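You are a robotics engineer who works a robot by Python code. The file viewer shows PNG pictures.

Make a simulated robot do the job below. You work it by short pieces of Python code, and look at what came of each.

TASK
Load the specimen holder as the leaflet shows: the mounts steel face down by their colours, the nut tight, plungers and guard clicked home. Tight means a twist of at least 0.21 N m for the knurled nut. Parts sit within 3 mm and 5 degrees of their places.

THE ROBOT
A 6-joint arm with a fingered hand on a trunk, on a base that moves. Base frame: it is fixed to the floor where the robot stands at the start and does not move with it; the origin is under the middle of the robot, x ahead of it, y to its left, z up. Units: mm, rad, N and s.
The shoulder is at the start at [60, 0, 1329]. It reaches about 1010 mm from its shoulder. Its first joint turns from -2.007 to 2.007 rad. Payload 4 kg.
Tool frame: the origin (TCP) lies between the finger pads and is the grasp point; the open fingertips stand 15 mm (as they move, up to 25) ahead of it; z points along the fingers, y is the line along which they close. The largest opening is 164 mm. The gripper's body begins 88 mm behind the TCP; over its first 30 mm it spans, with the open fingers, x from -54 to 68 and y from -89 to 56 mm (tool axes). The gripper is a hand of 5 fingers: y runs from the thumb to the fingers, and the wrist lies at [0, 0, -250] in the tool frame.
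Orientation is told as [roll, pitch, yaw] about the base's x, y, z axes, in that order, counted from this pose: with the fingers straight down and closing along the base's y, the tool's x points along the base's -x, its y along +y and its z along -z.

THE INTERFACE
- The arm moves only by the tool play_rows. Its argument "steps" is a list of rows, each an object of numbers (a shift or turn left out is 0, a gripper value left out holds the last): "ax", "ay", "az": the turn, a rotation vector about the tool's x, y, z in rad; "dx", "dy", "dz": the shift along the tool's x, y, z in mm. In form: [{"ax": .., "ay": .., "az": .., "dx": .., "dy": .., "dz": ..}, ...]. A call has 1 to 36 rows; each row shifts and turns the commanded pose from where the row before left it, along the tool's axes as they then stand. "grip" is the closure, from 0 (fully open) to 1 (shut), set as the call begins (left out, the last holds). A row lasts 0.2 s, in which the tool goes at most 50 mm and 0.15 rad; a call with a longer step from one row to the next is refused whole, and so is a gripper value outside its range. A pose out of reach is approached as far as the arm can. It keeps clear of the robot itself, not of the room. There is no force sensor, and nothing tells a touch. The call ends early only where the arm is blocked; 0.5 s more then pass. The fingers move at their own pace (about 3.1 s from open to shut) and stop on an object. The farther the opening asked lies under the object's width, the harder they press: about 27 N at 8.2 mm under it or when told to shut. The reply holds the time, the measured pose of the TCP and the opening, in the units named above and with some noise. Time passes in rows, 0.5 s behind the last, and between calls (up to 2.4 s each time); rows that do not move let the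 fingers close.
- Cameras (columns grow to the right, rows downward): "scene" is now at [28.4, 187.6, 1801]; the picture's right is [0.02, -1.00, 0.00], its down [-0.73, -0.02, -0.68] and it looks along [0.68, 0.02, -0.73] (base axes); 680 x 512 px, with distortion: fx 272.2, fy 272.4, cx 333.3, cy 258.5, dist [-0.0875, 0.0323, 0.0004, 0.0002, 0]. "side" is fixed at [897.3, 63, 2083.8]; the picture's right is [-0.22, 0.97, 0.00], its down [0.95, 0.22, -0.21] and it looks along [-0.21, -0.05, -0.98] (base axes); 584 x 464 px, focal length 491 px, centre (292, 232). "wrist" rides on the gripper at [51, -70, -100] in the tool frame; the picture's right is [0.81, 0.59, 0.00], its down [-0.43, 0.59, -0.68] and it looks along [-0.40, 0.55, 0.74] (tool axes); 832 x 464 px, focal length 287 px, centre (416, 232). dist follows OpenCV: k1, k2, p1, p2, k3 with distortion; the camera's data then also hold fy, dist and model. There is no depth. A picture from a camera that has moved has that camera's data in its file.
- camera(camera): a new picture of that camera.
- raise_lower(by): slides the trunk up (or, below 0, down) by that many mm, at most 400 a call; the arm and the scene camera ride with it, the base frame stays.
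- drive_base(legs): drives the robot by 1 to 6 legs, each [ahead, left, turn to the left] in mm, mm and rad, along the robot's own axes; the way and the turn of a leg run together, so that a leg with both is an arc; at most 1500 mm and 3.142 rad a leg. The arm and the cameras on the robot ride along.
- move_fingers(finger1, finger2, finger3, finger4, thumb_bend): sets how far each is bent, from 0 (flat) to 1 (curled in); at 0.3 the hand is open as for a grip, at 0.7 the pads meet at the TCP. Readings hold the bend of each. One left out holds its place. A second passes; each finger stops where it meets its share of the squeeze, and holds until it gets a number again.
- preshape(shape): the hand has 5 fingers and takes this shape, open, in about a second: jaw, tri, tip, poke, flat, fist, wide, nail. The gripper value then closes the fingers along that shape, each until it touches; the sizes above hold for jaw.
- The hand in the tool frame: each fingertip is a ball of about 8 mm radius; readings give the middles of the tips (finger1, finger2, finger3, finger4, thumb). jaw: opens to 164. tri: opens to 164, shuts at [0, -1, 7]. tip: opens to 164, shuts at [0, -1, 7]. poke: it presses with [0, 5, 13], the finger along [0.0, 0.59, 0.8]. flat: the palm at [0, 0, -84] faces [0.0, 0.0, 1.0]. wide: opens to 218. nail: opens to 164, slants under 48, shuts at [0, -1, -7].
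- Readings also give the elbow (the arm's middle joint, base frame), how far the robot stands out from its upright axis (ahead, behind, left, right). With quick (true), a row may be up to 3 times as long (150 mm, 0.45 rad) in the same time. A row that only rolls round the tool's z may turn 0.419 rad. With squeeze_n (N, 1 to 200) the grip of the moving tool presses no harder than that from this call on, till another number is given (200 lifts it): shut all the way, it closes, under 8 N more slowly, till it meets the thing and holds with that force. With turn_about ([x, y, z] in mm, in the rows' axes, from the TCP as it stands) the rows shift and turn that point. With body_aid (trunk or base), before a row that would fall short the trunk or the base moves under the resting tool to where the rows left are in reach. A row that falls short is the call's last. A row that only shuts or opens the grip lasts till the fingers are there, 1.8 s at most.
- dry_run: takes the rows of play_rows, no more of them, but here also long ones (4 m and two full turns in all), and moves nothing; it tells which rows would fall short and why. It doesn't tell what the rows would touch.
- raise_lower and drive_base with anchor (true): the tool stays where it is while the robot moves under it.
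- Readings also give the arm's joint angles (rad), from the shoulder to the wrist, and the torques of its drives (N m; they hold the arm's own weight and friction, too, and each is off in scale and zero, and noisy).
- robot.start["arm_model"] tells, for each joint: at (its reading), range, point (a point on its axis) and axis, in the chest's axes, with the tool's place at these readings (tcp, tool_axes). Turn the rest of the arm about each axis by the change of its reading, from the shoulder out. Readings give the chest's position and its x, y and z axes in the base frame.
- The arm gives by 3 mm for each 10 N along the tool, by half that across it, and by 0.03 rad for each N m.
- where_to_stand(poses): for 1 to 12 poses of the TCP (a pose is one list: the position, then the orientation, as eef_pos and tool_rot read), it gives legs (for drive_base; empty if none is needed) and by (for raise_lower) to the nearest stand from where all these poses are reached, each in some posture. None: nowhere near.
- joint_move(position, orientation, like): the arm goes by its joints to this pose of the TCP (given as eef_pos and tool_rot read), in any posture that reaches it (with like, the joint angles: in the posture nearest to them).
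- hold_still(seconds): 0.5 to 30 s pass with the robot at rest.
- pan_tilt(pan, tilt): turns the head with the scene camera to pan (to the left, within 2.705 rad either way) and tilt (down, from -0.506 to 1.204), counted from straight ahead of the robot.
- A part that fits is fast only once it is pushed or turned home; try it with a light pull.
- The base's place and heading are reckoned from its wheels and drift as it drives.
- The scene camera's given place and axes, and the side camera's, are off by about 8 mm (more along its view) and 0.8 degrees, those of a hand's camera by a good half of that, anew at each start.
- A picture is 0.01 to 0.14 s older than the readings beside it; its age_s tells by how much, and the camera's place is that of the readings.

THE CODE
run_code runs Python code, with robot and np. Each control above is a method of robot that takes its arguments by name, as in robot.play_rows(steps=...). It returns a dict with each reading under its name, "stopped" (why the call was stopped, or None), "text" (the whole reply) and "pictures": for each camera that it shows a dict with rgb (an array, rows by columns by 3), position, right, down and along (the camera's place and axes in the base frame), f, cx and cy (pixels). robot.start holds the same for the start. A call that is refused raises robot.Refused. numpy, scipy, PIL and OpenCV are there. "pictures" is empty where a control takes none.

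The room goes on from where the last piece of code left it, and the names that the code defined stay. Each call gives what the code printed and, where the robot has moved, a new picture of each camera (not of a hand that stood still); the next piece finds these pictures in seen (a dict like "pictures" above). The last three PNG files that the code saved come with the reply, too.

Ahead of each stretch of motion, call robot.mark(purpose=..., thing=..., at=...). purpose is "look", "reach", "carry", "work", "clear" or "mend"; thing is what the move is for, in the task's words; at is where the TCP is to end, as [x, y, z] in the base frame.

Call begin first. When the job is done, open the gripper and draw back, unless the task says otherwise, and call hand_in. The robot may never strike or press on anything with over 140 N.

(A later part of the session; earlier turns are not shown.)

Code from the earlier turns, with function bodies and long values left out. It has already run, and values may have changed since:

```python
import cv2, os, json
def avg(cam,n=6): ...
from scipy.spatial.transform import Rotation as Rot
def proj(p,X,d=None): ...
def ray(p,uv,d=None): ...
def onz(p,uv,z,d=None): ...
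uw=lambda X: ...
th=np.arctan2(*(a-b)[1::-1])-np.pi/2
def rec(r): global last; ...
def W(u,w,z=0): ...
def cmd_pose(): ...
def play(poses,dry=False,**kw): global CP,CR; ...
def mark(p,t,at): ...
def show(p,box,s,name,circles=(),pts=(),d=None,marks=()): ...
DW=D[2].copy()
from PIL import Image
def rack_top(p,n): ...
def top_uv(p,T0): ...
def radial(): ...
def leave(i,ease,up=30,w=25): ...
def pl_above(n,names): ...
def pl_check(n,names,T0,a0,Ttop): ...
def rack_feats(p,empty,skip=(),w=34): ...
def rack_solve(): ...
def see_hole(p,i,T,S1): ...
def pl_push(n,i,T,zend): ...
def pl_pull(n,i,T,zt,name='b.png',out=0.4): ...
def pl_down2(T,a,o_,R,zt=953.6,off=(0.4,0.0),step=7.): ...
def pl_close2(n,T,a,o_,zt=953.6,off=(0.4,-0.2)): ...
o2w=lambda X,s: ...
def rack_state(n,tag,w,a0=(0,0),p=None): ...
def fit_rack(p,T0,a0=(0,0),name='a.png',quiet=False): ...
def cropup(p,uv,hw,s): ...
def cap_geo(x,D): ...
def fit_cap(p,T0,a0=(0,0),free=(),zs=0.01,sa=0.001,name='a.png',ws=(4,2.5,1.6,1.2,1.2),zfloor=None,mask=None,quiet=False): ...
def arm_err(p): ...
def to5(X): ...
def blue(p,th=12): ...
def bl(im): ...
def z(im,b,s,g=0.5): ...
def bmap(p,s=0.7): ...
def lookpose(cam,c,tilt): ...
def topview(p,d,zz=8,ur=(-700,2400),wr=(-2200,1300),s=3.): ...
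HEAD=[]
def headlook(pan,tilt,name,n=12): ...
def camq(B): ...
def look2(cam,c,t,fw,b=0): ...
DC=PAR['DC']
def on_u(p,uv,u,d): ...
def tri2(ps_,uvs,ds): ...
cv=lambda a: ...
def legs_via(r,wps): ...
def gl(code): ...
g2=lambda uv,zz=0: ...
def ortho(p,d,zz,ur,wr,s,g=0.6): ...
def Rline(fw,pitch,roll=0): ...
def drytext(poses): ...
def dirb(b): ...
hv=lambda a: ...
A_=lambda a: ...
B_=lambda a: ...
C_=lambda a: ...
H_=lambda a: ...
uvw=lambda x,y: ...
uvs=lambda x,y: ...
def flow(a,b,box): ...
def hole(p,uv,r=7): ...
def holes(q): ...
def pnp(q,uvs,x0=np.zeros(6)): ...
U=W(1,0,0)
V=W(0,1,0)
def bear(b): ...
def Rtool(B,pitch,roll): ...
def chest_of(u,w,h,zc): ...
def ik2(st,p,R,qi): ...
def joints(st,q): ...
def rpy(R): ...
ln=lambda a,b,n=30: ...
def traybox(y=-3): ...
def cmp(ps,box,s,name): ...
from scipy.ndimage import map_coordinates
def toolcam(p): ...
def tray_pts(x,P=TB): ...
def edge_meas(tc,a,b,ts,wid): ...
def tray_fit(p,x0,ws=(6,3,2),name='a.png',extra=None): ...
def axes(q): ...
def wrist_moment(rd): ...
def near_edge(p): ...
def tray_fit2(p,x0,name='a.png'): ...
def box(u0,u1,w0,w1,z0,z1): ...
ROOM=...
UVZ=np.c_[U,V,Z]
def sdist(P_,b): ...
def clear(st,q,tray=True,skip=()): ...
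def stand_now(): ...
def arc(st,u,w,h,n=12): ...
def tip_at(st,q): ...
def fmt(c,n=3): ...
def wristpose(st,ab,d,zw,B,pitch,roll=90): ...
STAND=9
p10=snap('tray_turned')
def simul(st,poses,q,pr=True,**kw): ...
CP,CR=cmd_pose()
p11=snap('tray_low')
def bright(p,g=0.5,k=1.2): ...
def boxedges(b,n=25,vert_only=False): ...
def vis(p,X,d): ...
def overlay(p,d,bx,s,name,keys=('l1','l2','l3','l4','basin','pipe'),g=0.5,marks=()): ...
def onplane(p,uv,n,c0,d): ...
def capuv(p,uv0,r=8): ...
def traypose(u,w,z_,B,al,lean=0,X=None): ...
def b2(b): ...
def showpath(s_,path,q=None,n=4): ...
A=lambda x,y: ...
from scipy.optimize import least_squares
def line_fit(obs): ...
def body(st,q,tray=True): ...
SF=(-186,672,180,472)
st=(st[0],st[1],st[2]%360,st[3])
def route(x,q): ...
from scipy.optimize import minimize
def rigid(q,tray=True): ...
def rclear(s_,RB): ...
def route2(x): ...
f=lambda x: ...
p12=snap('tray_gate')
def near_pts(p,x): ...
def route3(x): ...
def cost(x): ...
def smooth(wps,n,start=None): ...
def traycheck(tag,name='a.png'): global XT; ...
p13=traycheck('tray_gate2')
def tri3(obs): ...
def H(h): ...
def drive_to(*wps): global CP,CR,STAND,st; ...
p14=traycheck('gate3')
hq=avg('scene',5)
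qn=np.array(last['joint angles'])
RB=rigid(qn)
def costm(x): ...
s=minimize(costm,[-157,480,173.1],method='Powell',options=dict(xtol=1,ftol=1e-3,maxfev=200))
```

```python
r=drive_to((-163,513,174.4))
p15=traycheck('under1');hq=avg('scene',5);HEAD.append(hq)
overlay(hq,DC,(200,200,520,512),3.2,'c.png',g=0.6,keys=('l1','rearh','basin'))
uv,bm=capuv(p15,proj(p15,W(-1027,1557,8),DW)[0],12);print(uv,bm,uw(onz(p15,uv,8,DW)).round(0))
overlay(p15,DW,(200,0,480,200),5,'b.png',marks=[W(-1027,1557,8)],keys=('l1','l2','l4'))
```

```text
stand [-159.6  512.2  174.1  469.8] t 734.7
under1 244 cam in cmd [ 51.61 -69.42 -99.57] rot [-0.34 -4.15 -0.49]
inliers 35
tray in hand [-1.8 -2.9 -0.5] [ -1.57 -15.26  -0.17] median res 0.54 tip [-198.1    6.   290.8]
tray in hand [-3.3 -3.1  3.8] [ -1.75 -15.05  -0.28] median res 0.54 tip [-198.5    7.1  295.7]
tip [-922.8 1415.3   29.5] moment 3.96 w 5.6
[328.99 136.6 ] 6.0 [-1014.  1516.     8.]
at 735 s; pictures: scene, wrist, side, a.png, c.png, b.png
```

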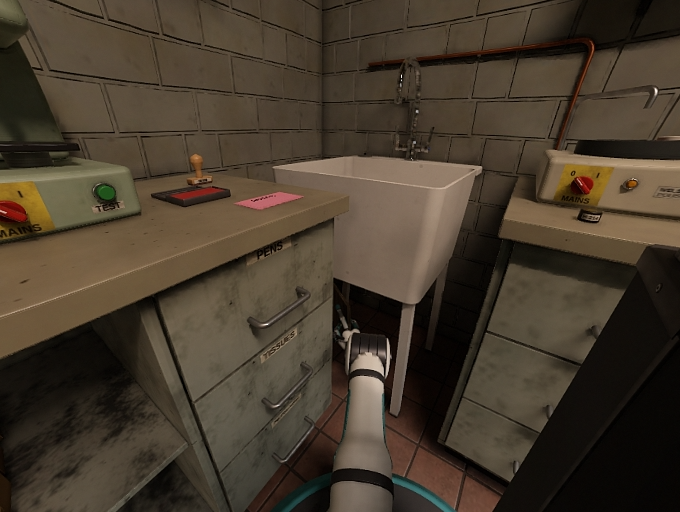

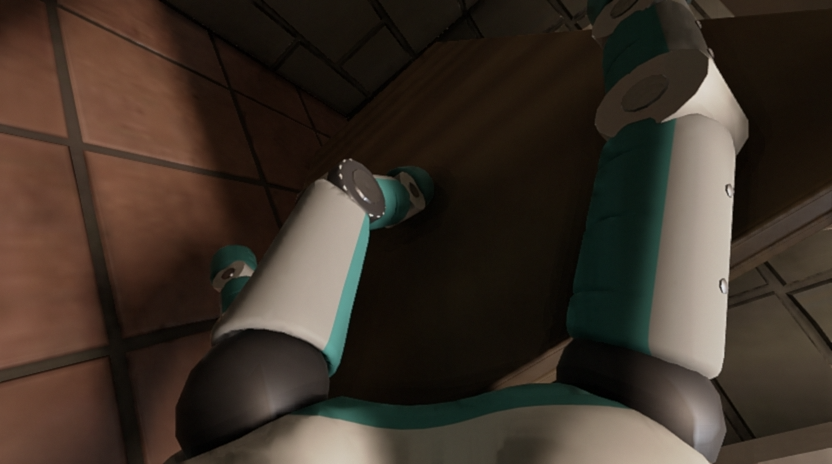

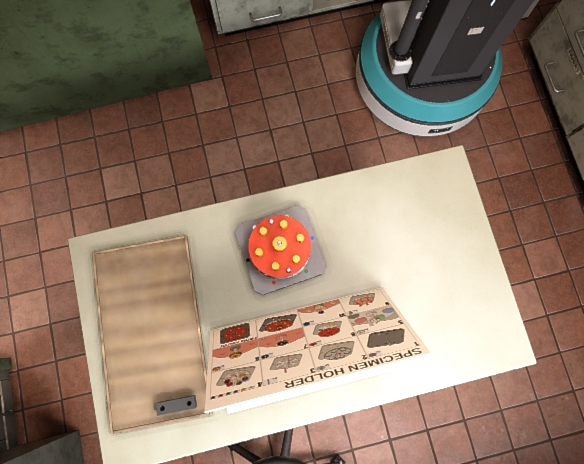

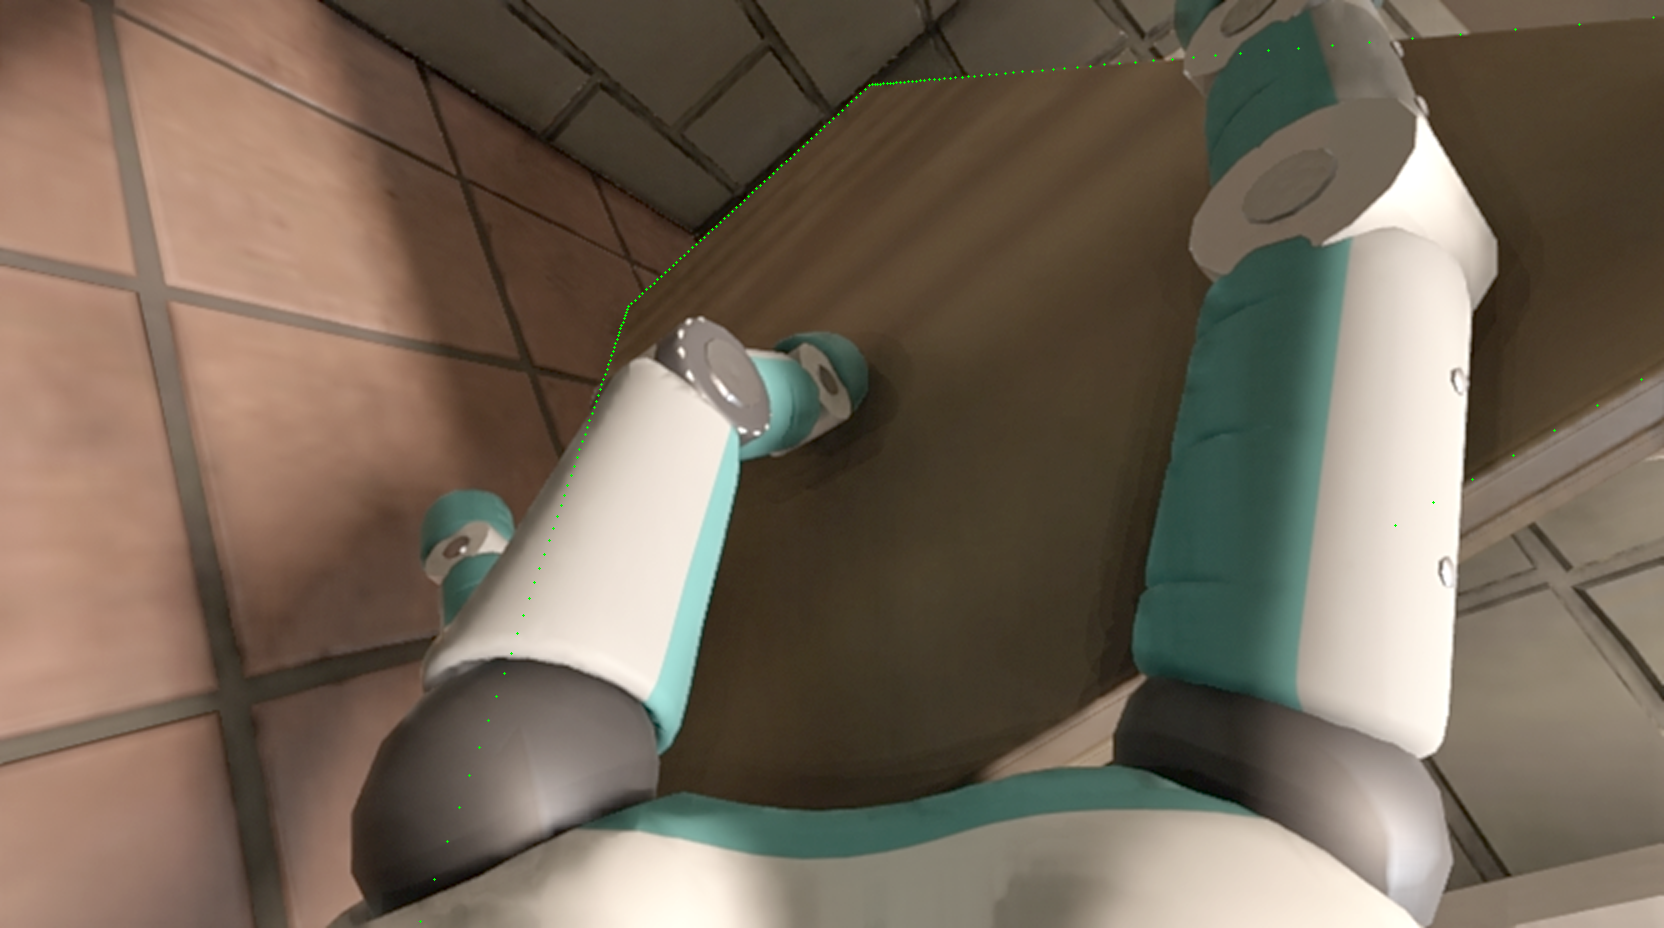

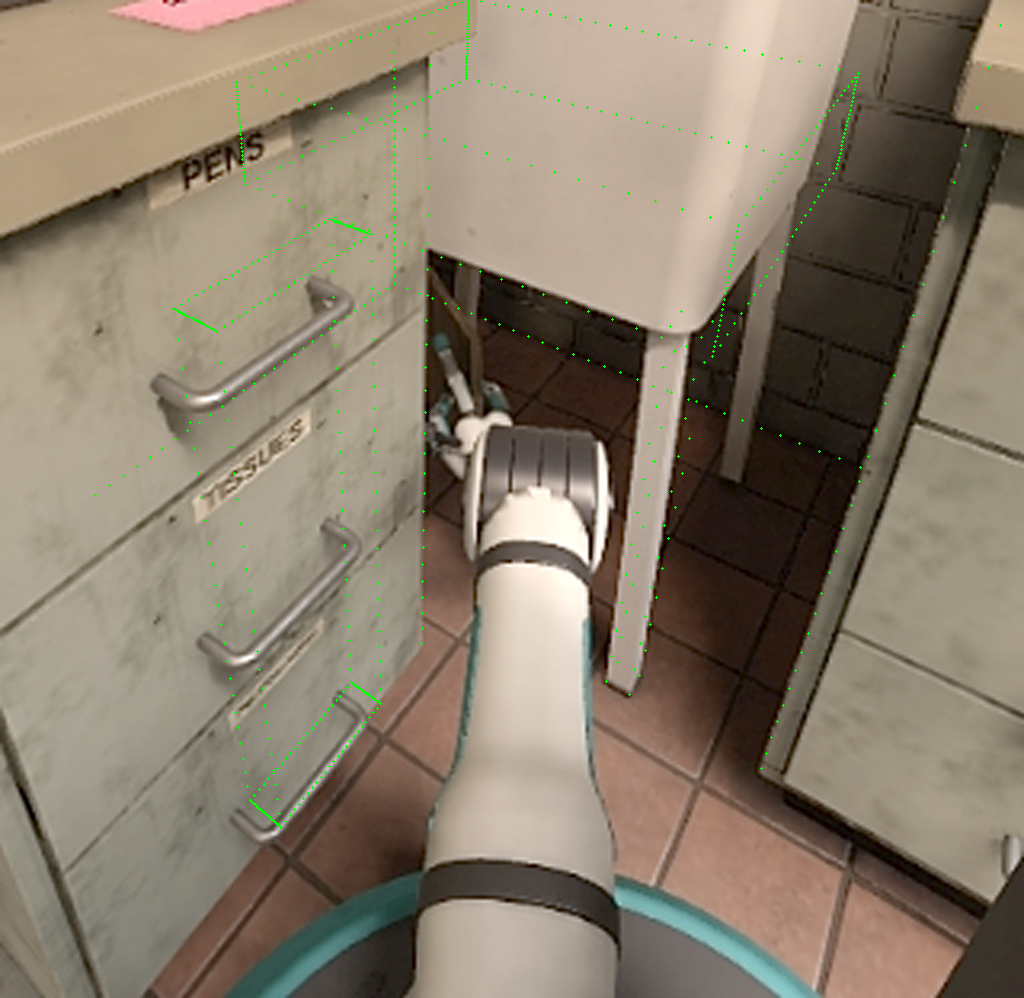

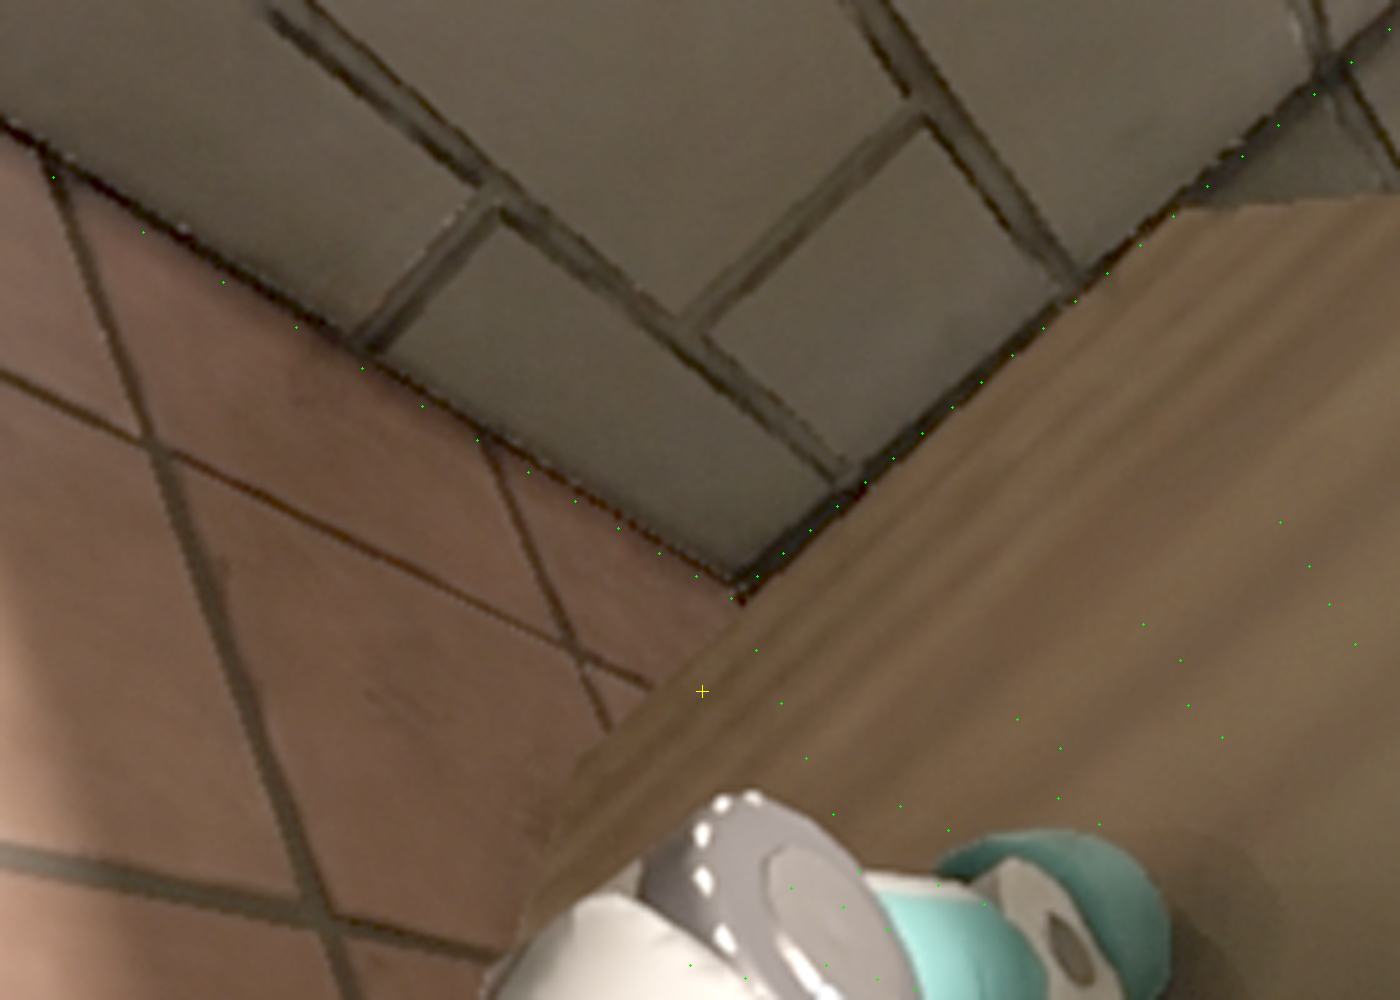

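```python
def rectify(p,d,u0=-1200,u1=-500,w0=1000,w1=1700,s=1.0,g=0.5):
    uu,ww=np.meshgrid(np.arange(u0,u1,1/s),np.arange(w1,w0,-1/s));X=uu.reshape(-1,1)*U+ww.reshape(-1,1)*V
    q=proj(p,X,d)-0.5;fr=((X-p['position'])@p['along'])>30;q[~fr]=-10
    im=cv2.remap(bright(p,g,1.3)['rgb'],q[:,0].reshape(uu.shape).astype(np.float32),q[:,1].reshape(uu.shape).astype(np.float32),cv2.INTER_CUBIC)
    return im
ims=[rectify(q,DW,s=0.8) for q in (p11,p14,p15)]
for im in ims:
    for k in range(0,701,100): im[::4,min(int(k*.8),559)]=(0,255,0);im[min(int(k*.8),559),::4]=(0,255,0)
Image.fromarray(np.hstack(ims)).save('a.png')
```

```text
at 735 s; pictures: a.png
```

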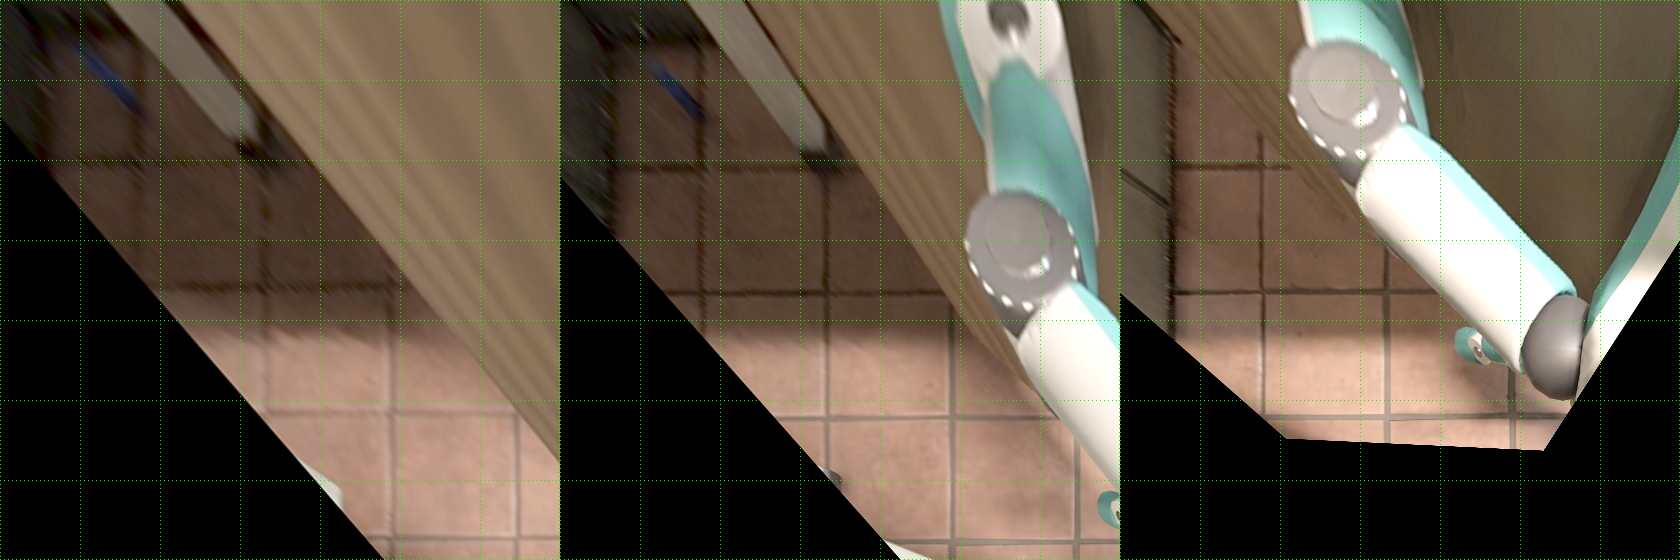

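```python
GS=155.5;GU=-1022.;GW=1491.5
ROOM['wallu']=box(-1500,-1132,-2000,2000,0,3000);ROOM['wallw']=box(-2000,2000,1646,2000,0,3000)
def adj(p,x):
    "picture with its camera moved by x (world shift, world turn)"
    q=dict(p);R=Rot.from_rotvec(x[3:]).as_matrix();q['position']=np.array(p['position'])+x[:3]
    for k in('right','down','along'): q[k]=R@np.array(p[k])
    return q
def floor_mask(p):
    m=np.ones((464,832),np.uint8);tc=toolcam(p)
    if p.get('XT') is not None:
        B=tray_pts(p['XT']);pts=np.vstack([ln(B[2],B[3],10),ln(B[3],B[3]*0.2+B[0]*0.8,10)]);q=proj(tc,pts,DW)
        cv2.fillPoly(m,[np.vstack([q,[[150,464],[832,464],[832,0],[q[0,0],0]]]).astype(np.int32)],0)
    cv2.fillPoly(m,[np.array([[160,464],[172,395],[205,335],[200,270],[215,238],[262,240],[295,185],[335,152],[440,160],[440,464]],np.int32)],0)
    return cv2.erode(m,np.ones((9,9),np.uint8))
def floor_ok(P_):
    Q=P_@UVZ;return (Q[:,0]>-1120)&(Q[:,1]<1630)
def tile_fit(p,x0=None,wids=(22,10,6),mask=None,d=None,pr=True):
    d=DW if d is None else d
    x=np.zeros(6) if x0 is None else np.array(x0,float);m=floor_mask(p) if mask is None else mask
    rgb=p['rgb'].astype(np.float32);g=np.log(rgb[:,:,0]+2)*1.6-0.6*np.log(rgb[:,:,1]+2)
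    cam=uw(np.array(p['position']))
    for wid in wids:
        q=adj(p,x);M=[]
        for ax in (0,1):
            o=(GU,GW)[ax];o2=(GW,GU)[ax];n=(U,V)[ax];t=(V,U)[ax]
            for k in range(-8,9):
                for s in np.arange(-8,9,1/5.):
                    if abs(s-round(s))<0.15: continue
                    X=n*(o+k*GS)+t*(o2+s*GS)
                    dist=np.linalg.norm(X-q['position'])
                    if dist>1000 or not floor_ok(X[None])[0] or (X-q['position'])@q['along']<0.4*dist: continue
                    e=np.arange(-wid-8,wid+8.1,0.5);uv=proj(q,X+e[:,None]*n,d)
                    if uv.min()<3 or uv[:,0].max()>m.shape[1]-3 or uv[:,1].max()>m.shape[0]-3 or not m[uv[:,1].astype(int),uv[:,0].astype(int)].all(): continue
                    prf=np.mean([map_coordinates(g,(proj(q,X+e[:,None]*n+t*a,d)-0.5).T[::-1],order=1) for a in(-10,-5,0,5,10)],0)
                    c=np.convolve(prf,np.ones(9)/9,'same');rsp=(c[:-32]+c[32:])/2-c[16:-16];j=rsp[2:-2].argmax()+2
                    if rsp[j]>0.12: M.append((proj(q,X+e[16+j]*n,d)[0],ax,o+k*GS,dist))
        if len(M)<6: print('few lines');return x
        UVs=np.array([a[0] for a in M]);axs=np.array([a[1] for a in M]);val=np.array([a[2] for a in M]);ds=np.array([a[3] for a in M])
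        def res(x):
            q=adj(p,x);Q=np.array([onz(q,uv,0,d) for uv in UVs])@UVZ
            return np.r_[x[:3]/[15,15,2.5],x[3:]/[.005,.005,.015],(Q[np.arange(len(Q)),axs]-val)/(0.5+(ds/450)**2)]
        s=least_squares(res,x,x_scale=[1,1,1,.003,.003,.003],loss='soft_l1');x=s.x
    if pr: print(p.get('tag'),'tiles',len(M),'shift uwz',uw(x[:3]).round(1),'rot mrad',(uw(x[3:])*1000).round(1),'res',np.median(np.abs(s.fun[6:])).round(2))
    p['tile']=x;return x
for q in (p11,p12): q['XT']=q.get('XT',tray_fit2(q,[-2,-3,4,-.01,-.19 if q is p11 else -.25,0],name='tmp.jpg'))
obs=[]
for q in (p11,p12,p13,p14,p15):
    x=tile_fit(q);qa=adj(q,x)
    if q is not p15:
        uv,bm=capuv(q,proj(qa,W(-1034,1563,8),DW)[0],7);obs.append((qa,uv,DW));print('   cap',uw(onz(qa,uv,8,DW)).round(0))
print(tri3(obs))
```

```text
inliers 46
tray in hand [-1.3 -3.1  6. ] [ -0.4  -10.9    1.07] median res 0.23 tip [-175.4   -3.6  311.5]
inliers 37
tray in hand [-4.7 -3.1  5.6] [ -1.49 -14.56  -0.26] median res 0.46 tip [-197.5    5.5  299.2]
tray_low tiles 58 shift uwz [-5.2 -2.5 -0.8] rot mrad [ 0.5 -1.  -2.3] res 0.2
   cap [-1040.  1575.     8.]
tray_gate tiles 32 shift uwz [-4.1 -0.3  0.3] rot mrad [-1.   0.1 -0.6] res 0.36
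   cap [-1046.  1578.     8.]
tray_gate2 tiles 34 shift uwz [-5.9 -0.8  0.6] rot mrad [ 0.2 -1.3 -1.8] res 0.28
   cap [-1038.  1575.     8.]
gate3 tiles 56 shift uwz [-2.1  1.6  1.2] rot mrad [-1.8 -1.7 -3.5] res 0.21
   cap [-1034.  1567.     8.]
under1 tiles 34 shift uwz [-0.8  1.4 -0.4] rot mrad [-4.   1.4 -2.8] res 0.28
(array([-1034.,  1567.,    10.]), [array([-0.3, -0.2]), array([0.2, 0.9]), array([-0.2, -0.3]), array([ 0.4, -0.5])])
at 735 s; pictures: none, as the robot has not moved
```

```python
def vline(obs):
    A_=[];b=[]
    for p,uv in obs:
        c,v=ray(adj(p,p['tile']),uv,DW);c=uw(c);v=np.array([v@U,v@V]);n=np.array([-v[1],v[0]]);n/=np.linalg.norm(n);A_.append(n);b.append(n@c[:2]);print('bearing',np.degrees(np.arctan2(v[1],v[0])).round(2),'u at w=1483',(c[0]+v[0]/v[1]*(1483-c[1])).round(1))
vline([(p14,(150+1000/4,190/4)),(p14,(150+800/4,358/4)),(p12,(200+800/4,220/4)),(p11,(200+850/4,125/4))])
q=adj(p14,p14['tile'])
for uv in [(150+752/4,402/4),(150+787/4,452/4),(150+822/4,460/4)]: print(uw(onz(q,uv,0,DW)).round(0))
q=adj(p15,p15['tile'])
for uv in [(200+100/5,182/5),(200+450/5,405/5),(200+738/5,592/5)]: print('wall',uw(onz(q,uv,0,DW)).round(0))
cap=np.array([-1034,1567.])
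show(bright(p14,0.5,1.6),(318,50,348,80),24,'a.png')
```

```text
bearing 126.63 u at w=1483 -872.0
bearing 127.03 u at w=1483 -878.6
bearing 124.63 u at w=1483 -874.7
bearing 131.68 u at w=1483 -876.0
[-883. 1489.   -0.]
[-850. 1501.    0.]
[-862. 1550.    0.]
wall [-1137.  1351.     0.]
wall [-1135.  1479.    -0.]
wall [-1130.  1648.     0.]
at 735 s; pictures: a.png
```

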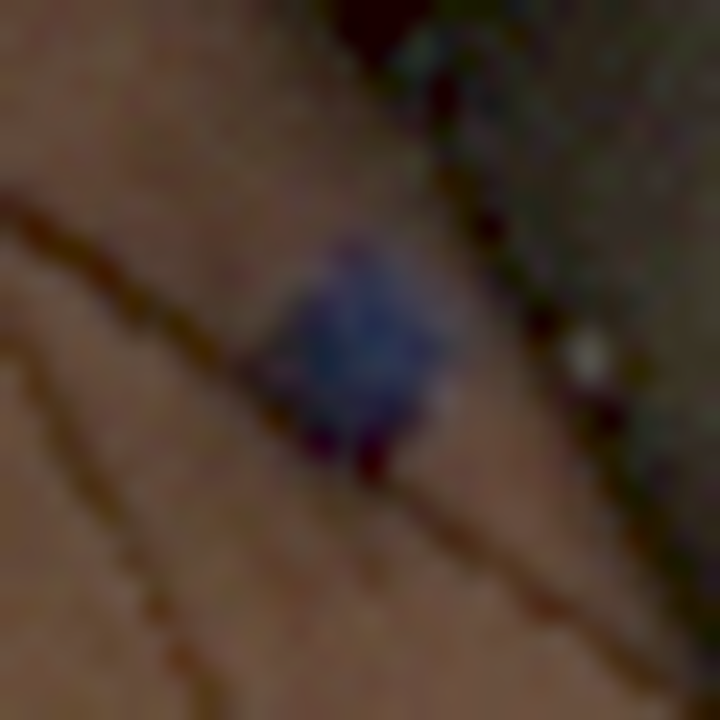

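```python
ROOM['l4']=box(-880,-850,1486,1517,0,520)
qn=np.array(last['joint angles']);RB=rigid(qn)
SF=(-190,686,179.3,470)
for s_ in arc(st,*SF[:3],6): print(np.round(s_),tip_at(s_,qn).round(0),fmt(clear(s_,qn),5))
S0=cap+32*b2(139)+17*b2(49)
path=[traypose(*(cap+20*b2(140)),30,140,9),traypose(*S0,30,139,9),traypose(*S0,4,139,9),traypose(-1072,1570,4,147,9),traypose(-1090,1530,4,151,9),traypose(-1090,1460,4,155,9)]
showpath(SF,path,qn)
```

```text
[-164.  541.  175.  470.] [-936. 1438.   31.] tray-l4 53 tray-pipe 56 fore0-rear 64 fore-rear 64 base-rearh 65
[-168.  570.  176.  470.] [-954. 1455.   31.] tray-pipe 48 tray-l4 49 base-rearh 51 fore0-rear 61 fore-rear 65
[-173.  599.  177.  470.] [-972. 1472.   31.] base-rearh 39 tray-pipe 45 tray-l4 47 fore0-l1 60 fore0-basin 61
[-178.  628.  178.  470.] [-991. 1489.   31.] base-rearh 29 fore0-basin 45 tray-l4 45 elbow-basin 51 fore0-l1 54
[-184.  657.  178.  470.] [-1009.  1506.    31.] base-rearh 21 elbow-basin 26 fore0-basin 26 tray-l4 41 upper-basin 43
[-190.  686.  179.  470.] [-1028.  1522.    31.] elbow-basin 3 fore0-basin 9 base-rearh 15 base-left 16 upper-basin 18
[-1049.  1580.    30.] [ 55.  87.  52. -21. -57. 104.] e0 elb [-446.  981.  449.] wr [-611. 1226.  170.] tray-l4 26 tray-wallw 33 elbow-basin 35 upper-basin 50
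[-1047.  1601.    30.] [ 56.  90.  46. -21. -54. 105.] e0 elb [-444.  981.  433.] wr [-615. 1239.  170.] tray-wallw 12 tray-l4 12 elbow-l1 48 elbow-basin 49
[-1047.  1601.     4.] [ 56.  95.  40. -22. -53. 106.] e0 elb [-441.  977.  401.] wr [-615. 1239.  144.] tray-wallw 12 tray-l4 12 elbow-l1 49 elbow-rear 54
[-1072.  1570.     4.] [ 59. 101.  28. -37. -52. 118.] e0 elb [-421.  979.  366.] wr [-593. 1272.  144.] tray-l4 23 tray-wallu 27 elbow-l1 35 fore0-l1 36
[-1090.  1530.     4.] [ 59.  98.  33. -40. -56. 119.] e0 elb [-424.  982.  381.] wr [-592. 1266.  144.] tray-wallu 7 elbow-l1 34 fore0-l1 37 tray-l4 52
[-1090.  1460.     4.] [ 58.  89.  52. -40. -65. 114.] e0 elb [-430.  990.  437.] wr [-575. 1232.  144.] tray-wallu 6 elbow-l1 31 fore0-l1 39 elbow-basin 41
at 735 s; pictures: none, as the robot has not moved
```

```python
SF=(-190,682,179.5,470)
pre2=traypose(-1058,1550,32,144,9);q2,e=ik2(SF,*pre2,qn);print(np.degrees(q2).round(0))
J,pA_,RA_=joints(st,q2);mv_=smooth([(pA_,RA_)],6);simul(st,mv_,qn,pr=3)
for s_ in arc(st,*SF[:3],6): print(np.round(s_),tip_at(s_,q2).round(0),fmt(clear(s_,q2),5))
```

```text
[ 57.  86.   0.  53. -27. -59. 108.]
0 [-924. 1418.   31.] [ 57.  78.  69. -26. -64. 104.]  fore-rear 61 tray-l4 67 elbow-rearh 67
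3 [-938. 1447.   31.] [ 57.  84.  58. -27. -61. 106.]  tray-l4 46 tray-pipe 57 fore-rear 62
5 [-943. 1457.   32.] [ 57.  86.  53. -27. -59. 108.]  tray-l4 41 tray-pipe 53 fore-rear 62
worst (41.365986941407286, 'tray', 'l4')
[-164.  541.  175.  470.] [-961. 1474.   32.] tray-l4 40 tray-pipe 46 fore0-rear 60 fore-rear 62 base-rearh 65
[-168.  569.  176.  470.] [-980. 1490.   32.] tray-l4 40 tray-pipe 49 base-rearh 52 fore0-rear 59 fore-rear 63
[-173.  597.  177.  470.] [-999. 1505.   32.] tray-l4 38 base-rearh 40 fore0-l1 60 fore0-rear 61 tray-pipe 62
[-178.  626.  178.  470.] [-1019.  1520.    32.] base-rearh 30 tray-l4 36 fore0-l1 58 elbow-rear 60 base-rear 61
[-184.  654.  179.  470.] [-1038.  1535.    32.] base-rearh 21 tray-l4 34 base-left 48 elbow-basin 49 fore0-l1 55
[-190.  682.  180.  470.] [-1058.  1550.    32.] base-rearh 15 base-left 20 elbow-basin 31 base-lefth 38 tray-l4 42
at 735 s; pictures: none, as the robot has not moved
```

```python
mark('mend','guard under the sink',pre2[0])
r=play(mv_)
r=drive_to(SF[:3])
p16=traycheck('under2');x=tile_fit(p16);hq=avg('scene',5);HEAD.append(hq)
overlay(adj(p16,x),DW,(120,0,480,260),4,'b.png',marks=[W(*cap,8)],keys=('l4',))
print(fmt(clear(st,np.array(last['joint angles'])),6))
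```

```text
t 737.2 cmd [-1193.66   798.67   198.03] err [0.26 0.03 0.17] rot err mrad [-3.11 -0.61 -3.08] w 5.5
STOPPED stopped in leg 1: the robot was blocked (the scanner: something stands in the base's way); the commanded pose is now the measured one
stand [-181.6  638.1  177.9  471. ] t 742.9
under2 245 cam in cmd [  50.96  -70.27 -100.03] rot [-0.24 -5.42  2.09]
inliers 32
tray in hand [-3.8 -3.2  5. ] [ -1.77 -15.33  -0.29] median res 0.6 tip [-200.4    7.1  296. ]
tip [-1026.   1531.     27.9] moment 4.05 w 5.6
under2 tiles 22 shift uwz [0.7 1.8 0.9] rot mrad [-0.7  0.1 -2.7] res 0.29
base-rearh 25 tray-l4 26 fore0-l1 54 base-rear 58 elbow-rear 59 elbow-basin 60
at 743 s; pictures: scene, wrist, side, b.png
```

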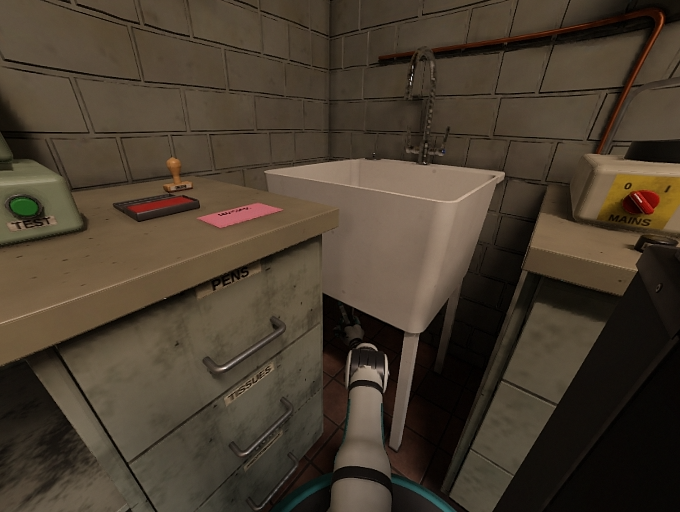

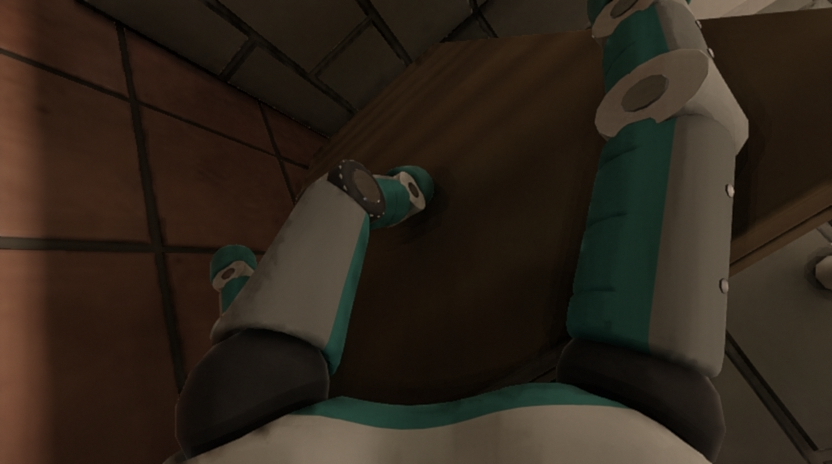

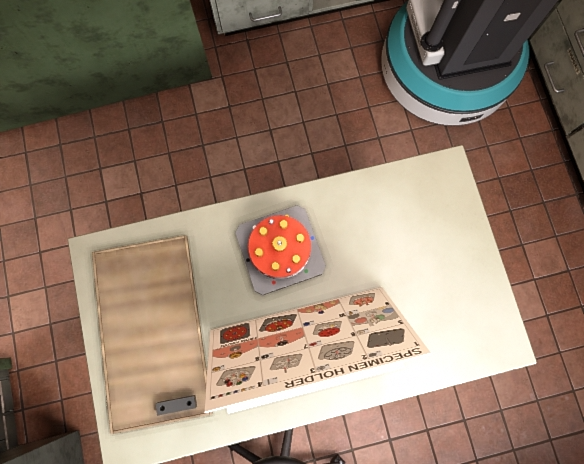

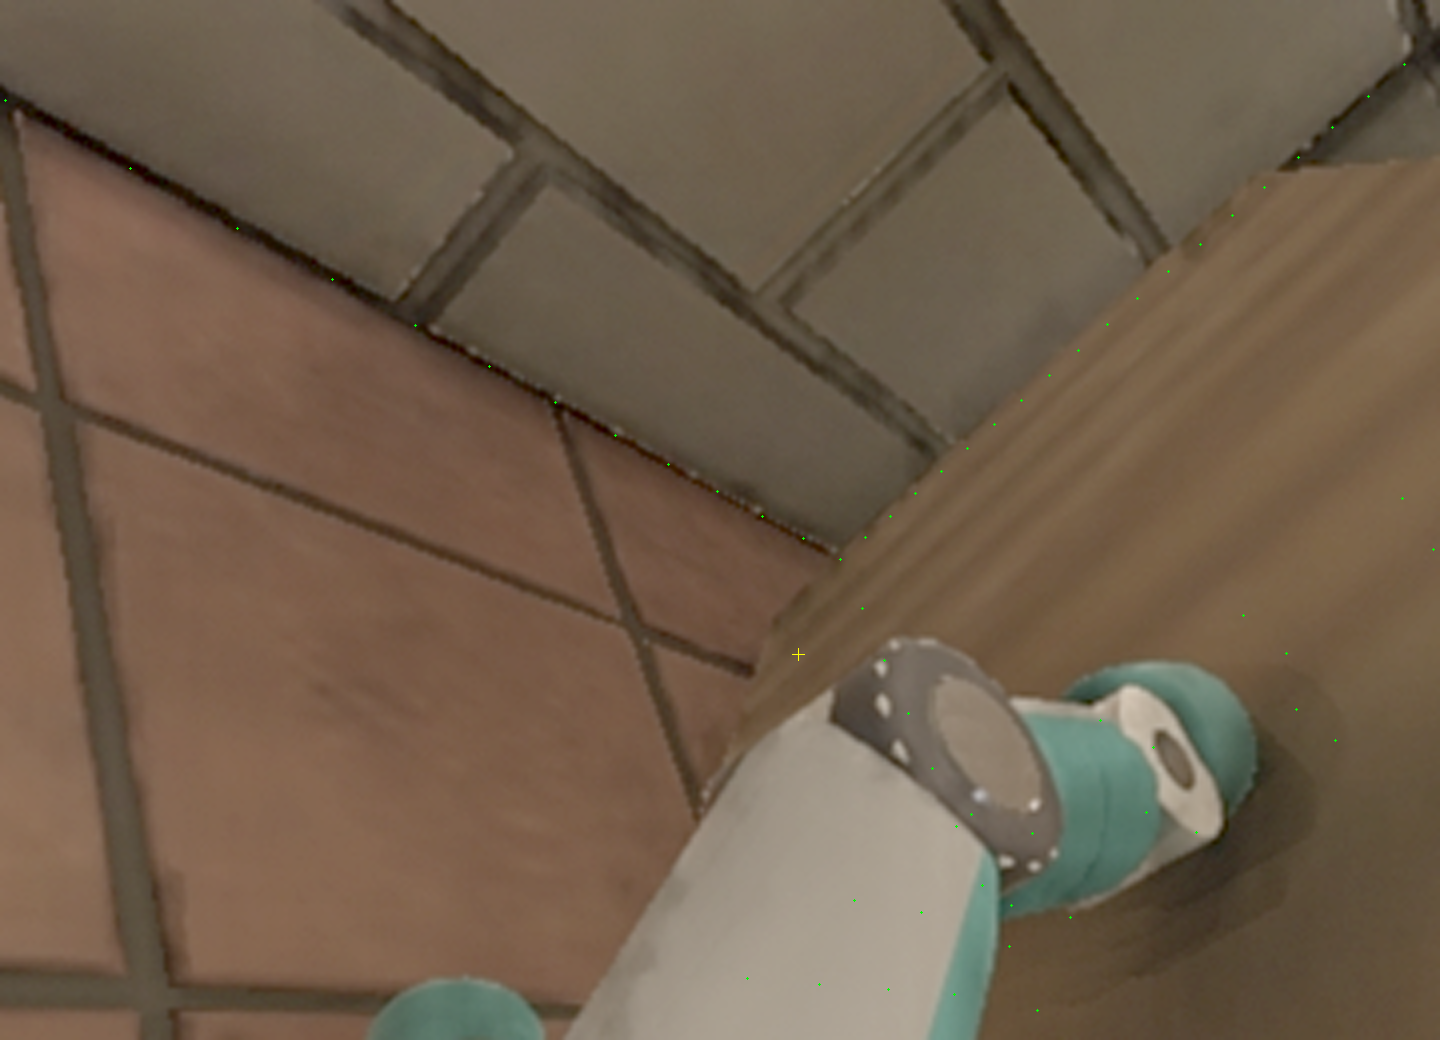

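```python
qn=np.array(last['joint angles'])
hov=traypose(-1042,1556,30,141,10)
S0=cap+30*b2(139)+17*b2(49)
path=[hov,traypose(*S0,30,139,9.5),traypose(*S0,4,139,9.5),traypose(-1070,1570,4,146,9.5),traypose(-1088,1530,4,150,9.5),traypose(-1088,1460,4,154,9.5)]
print('here');showpath(st,path[:3],qn)
for SF in [(-175,662,150,471),(-176,660,160,471),(-177,655,145,471)]:
    print(SF,fmt([c for c in clear(SF,qn) if c[1]=='base'],3));showpath(SF,path,qn)
```

```text
here
[-1042.  1556.    30.] [ 56.  91.  42. -26. -52. 109.] e0 elb [-428.  939.  428.] wr [-598. 1211.  179.] tray-l4 33 elbow-rear 51 tray-wallw 55 tray-wallu 56
[-1043.  1597.    30.] [ 56. 107.  12. -31. -38. 117.] e3 elb [-414.  918.  334.] wr [-612. 1235.  176.] tray-l4 12 tray-wallw 13 tray-wallu 57 fore0-rear 58
[-1036.  1591.     4.] [ 56. 108.  12. -30. -39. 116.] e13 elb [-412.  914.  325.] wr [-609. 1227.  157.] tray-l4 14 tray-wallw 18 fore0-rear 57 tray-wallu 62
(-175, 662, 150, 471) base-rearh 30 base-left 40 base-lefth 48
[-1042.  1556.    30.] [ 24.  84.  57. -20. -58. 103.] e0 elb [-433.  980.  469.] wr [-598. 1211.  179.] elbow-basin 22 tray-l4 33 fore0-basin 37 upper-basin 38
[-1045.  1600.    30.] [ 25.  91.  43. -20. -52. 104.] e0 elb [-429.  979.  427.] wr [-613. 1238.  174.] tray-l4 12 tray-wallw 12 elbow-l1 41 fore0-l1 49
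[-1045.  1600.     4.] [ 25.  96.  36. -20. -50. 105.] e0 elb [-426.  974.  393.] wr [-613. 1238.  148.] tray-l4 12 tray-wallw 12 elbow-l1 43 fore0-l1 48
[-1070.  1570.     4.] [ 27. 101.  26. -33. -49. 116.] e0 elb [-410.  976.  364.] wr [-597. 1264.  148.] tray-l4 26 tray-wallu 27 fore0-l1 31 elbow-l1 35
[-1088.  1530.     4.] [ 27.  98.  32. -37. -53. 117.] e0 elb [-413.  979.  381.] wr [-594. 1258.  148.] tray-wallu 8 fore0-l1 32 elbow-l1 32 upper-l1 51
[-1088.  1460.     4.] [ 27.  89.  52. -36. -63. 112.] e0 elb [-421.  987.  439.] wr [-577. 1223.  148.] tray-wallu 6 elbow-l1 29 fore0-l1 35 elbow-basin 41
(-176, 660, 160, 471) base-rearh 29 base-left 42 base-lefth 50
[-1042.  1556.    30.] [ 35.  85.  55. -22. -57. 104.] e0 elb [-433.  972.  463.] wr [-598. 1211.  179.] elbow-basin 32 tray-l4 33 fore0-basin 46 upper-basin 48
[-1045.  1600.    30.] [ 36.  93.  40. -21. -50. 106.] e0 elb [-429.  970.  417.] wr [-613. 1238.  174.] tray-l4 12 tray-wallw 12 elbow-l1 48 fore0-l1 52
[-1045.  1600.     4.] [ 36.  99.  32. -22. -49. 107.] e0 elb [-425.  964.  381.] wr [-613. 1238.  148.] tray-l4 12 tray-wallw 12 elbow-l1 52 fore0-l1 52
[-1070.  1570.     4.] [ 38. 108.  14. -38. -45. 122.] e0 elb [-403.  955.  327.] wr [-597. 1264.  148.] tray-l4 26 tray-wallu 27 fore0-l1 36 tray-wallw 45
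[-1088.  1530.     4.] [ 38. 101.  26. -39. -51. 120.] e0 elb [-411.  967.  364.] wr [-594. 1258.  148.] tray-wallu 8 fore0-l1 37 elbow-l1 44 fore-l1 54
[-1088.  1460.     4.] [ 38.  90.  50. -38. -63. 114.] e0 elb [-421.  978.  432.] wr [-577. 1223.  148.] tray-wallu 6 elbow-l1 37 fore0-l1 39 elbow-basin 52
(-177, 655, 145, 471) base-rearh 28 base-left 47 base-lefth 55
[-1042.  1556.    30.] [ 19.  85.  56. -20. -58. 103.] e0 elb [-431.  978.  467.] wr [-598. 1211.  179.] elbow-basin 25 tray-l4 33 fore0-basin 40 upper-basin 41
[-1045.  1600.    30.] [ 20.  92.  42. -20. -51. 105.] e0 elb [-428.  976.  423.] wr [-613. 1238.  174.] tray-l4 12 tray-wallw 12 elbow-l1 42 fore0-l1 49
[-1045.  1600.     4.] [ 20.  97.  35. -20. -50. 106.] e0 elb [-424.  971.  388.] wr [-613. 1238.  148.] tray-l4 12 tray-wallw 12 elbow-l1 45 fore0-l1 48
[-1070.  1570.     4.] [ 22. 103.  23. -34. -48. 118.] e0 elb [-407.  970.  355.] wr [-597. 1264.  148.] tray-l4 26 tray-wallu 27 fore0-l1 32 elbow-l1 39
[-1088.  1530.     4.] [ 22. 100.  30. -37. -52. 118.] e0 elb [-411.  975.  375.] wr [-594. 1258.  148.] tray-wallu 8 fore0-l1 33 elbow-l1 35 upper-l1 54
[-1088.  1460.     4.] [ 22.  89.  51. -37. -63. 113.] e0 elb [-419.  984.  436.] wr [-577. 1223.  148.] tray-wallu 6 elbow-l1 31 fore0-l1 35 elbow-basin 45
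at 743 s; pictures: none, as the robot has not moved
```

```python
SF=(-175,661,149,471)
mv_=smooth([hov],5);simul(st,mv_,qn,pr=0)
r=play(mv_)
legs=legs_via(last,[(SF[0],SF[1],H(SF[2]))]);print(legs)
r=rec(robot.drive_base(legs=legs,anchor=True));STAND+=1
CPo=CP.copy();CP,CR=cmd_pose();st=stand_now();st=(st[0],st[1],st[2]%360,st[3]);print('stand',np.round(st,1),'t',r['time_s'],'tool moved',(CP-CPo).round(1))
p17=traycheck('under3');x=tile_fit(p17)
overlay(adj(p17,x),DW,(120,0,480,260),4,'b.png',marks=[W(*cap,8)],keys=('l4',))
print(fmt(clear(st,np.array(last['joint angles'])),6))
```

```text
worst (25.08256902248189, 'base', 'rearh')
t 744.3 cmd [-1325.55   854.88   202.02] err [-1.35 -0.08  1.08] rot err mrad [-1.45  0.65  3.38] w 5.5
[[1.4791172041988803, -20.086002054559657, -0.5047825122581511]]
stand [-178.7  657.9  148.9  471.1] t 749.0 tool moved [ 4.2  9.4 -0.6]
under3 246 cam in cmd [  52.77  -70.4  -100.42] rot [ 0.43 -3.66  0.04]
inliers 52
tray in hand [-93.1  -3.  267.4] [-9.37 -3.83 -1.91] median res 0.31 tip [-228.1   53.5  587.4]
tip [-1233.8  1782.8    28.6] moment 3.93 w 5.4
under3 tiles 22 shift uwz [3.7 3.9 0.1] rot mrad [-1.6  0.3 -6.8] res 0.09
tray-wallw -137 tray-wallu -110 elbow-basin 22 base-rearh 26 fore0-basin 36 upper-basin 38
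at 749 s; pictures: scene, wrist, side, b.png
```

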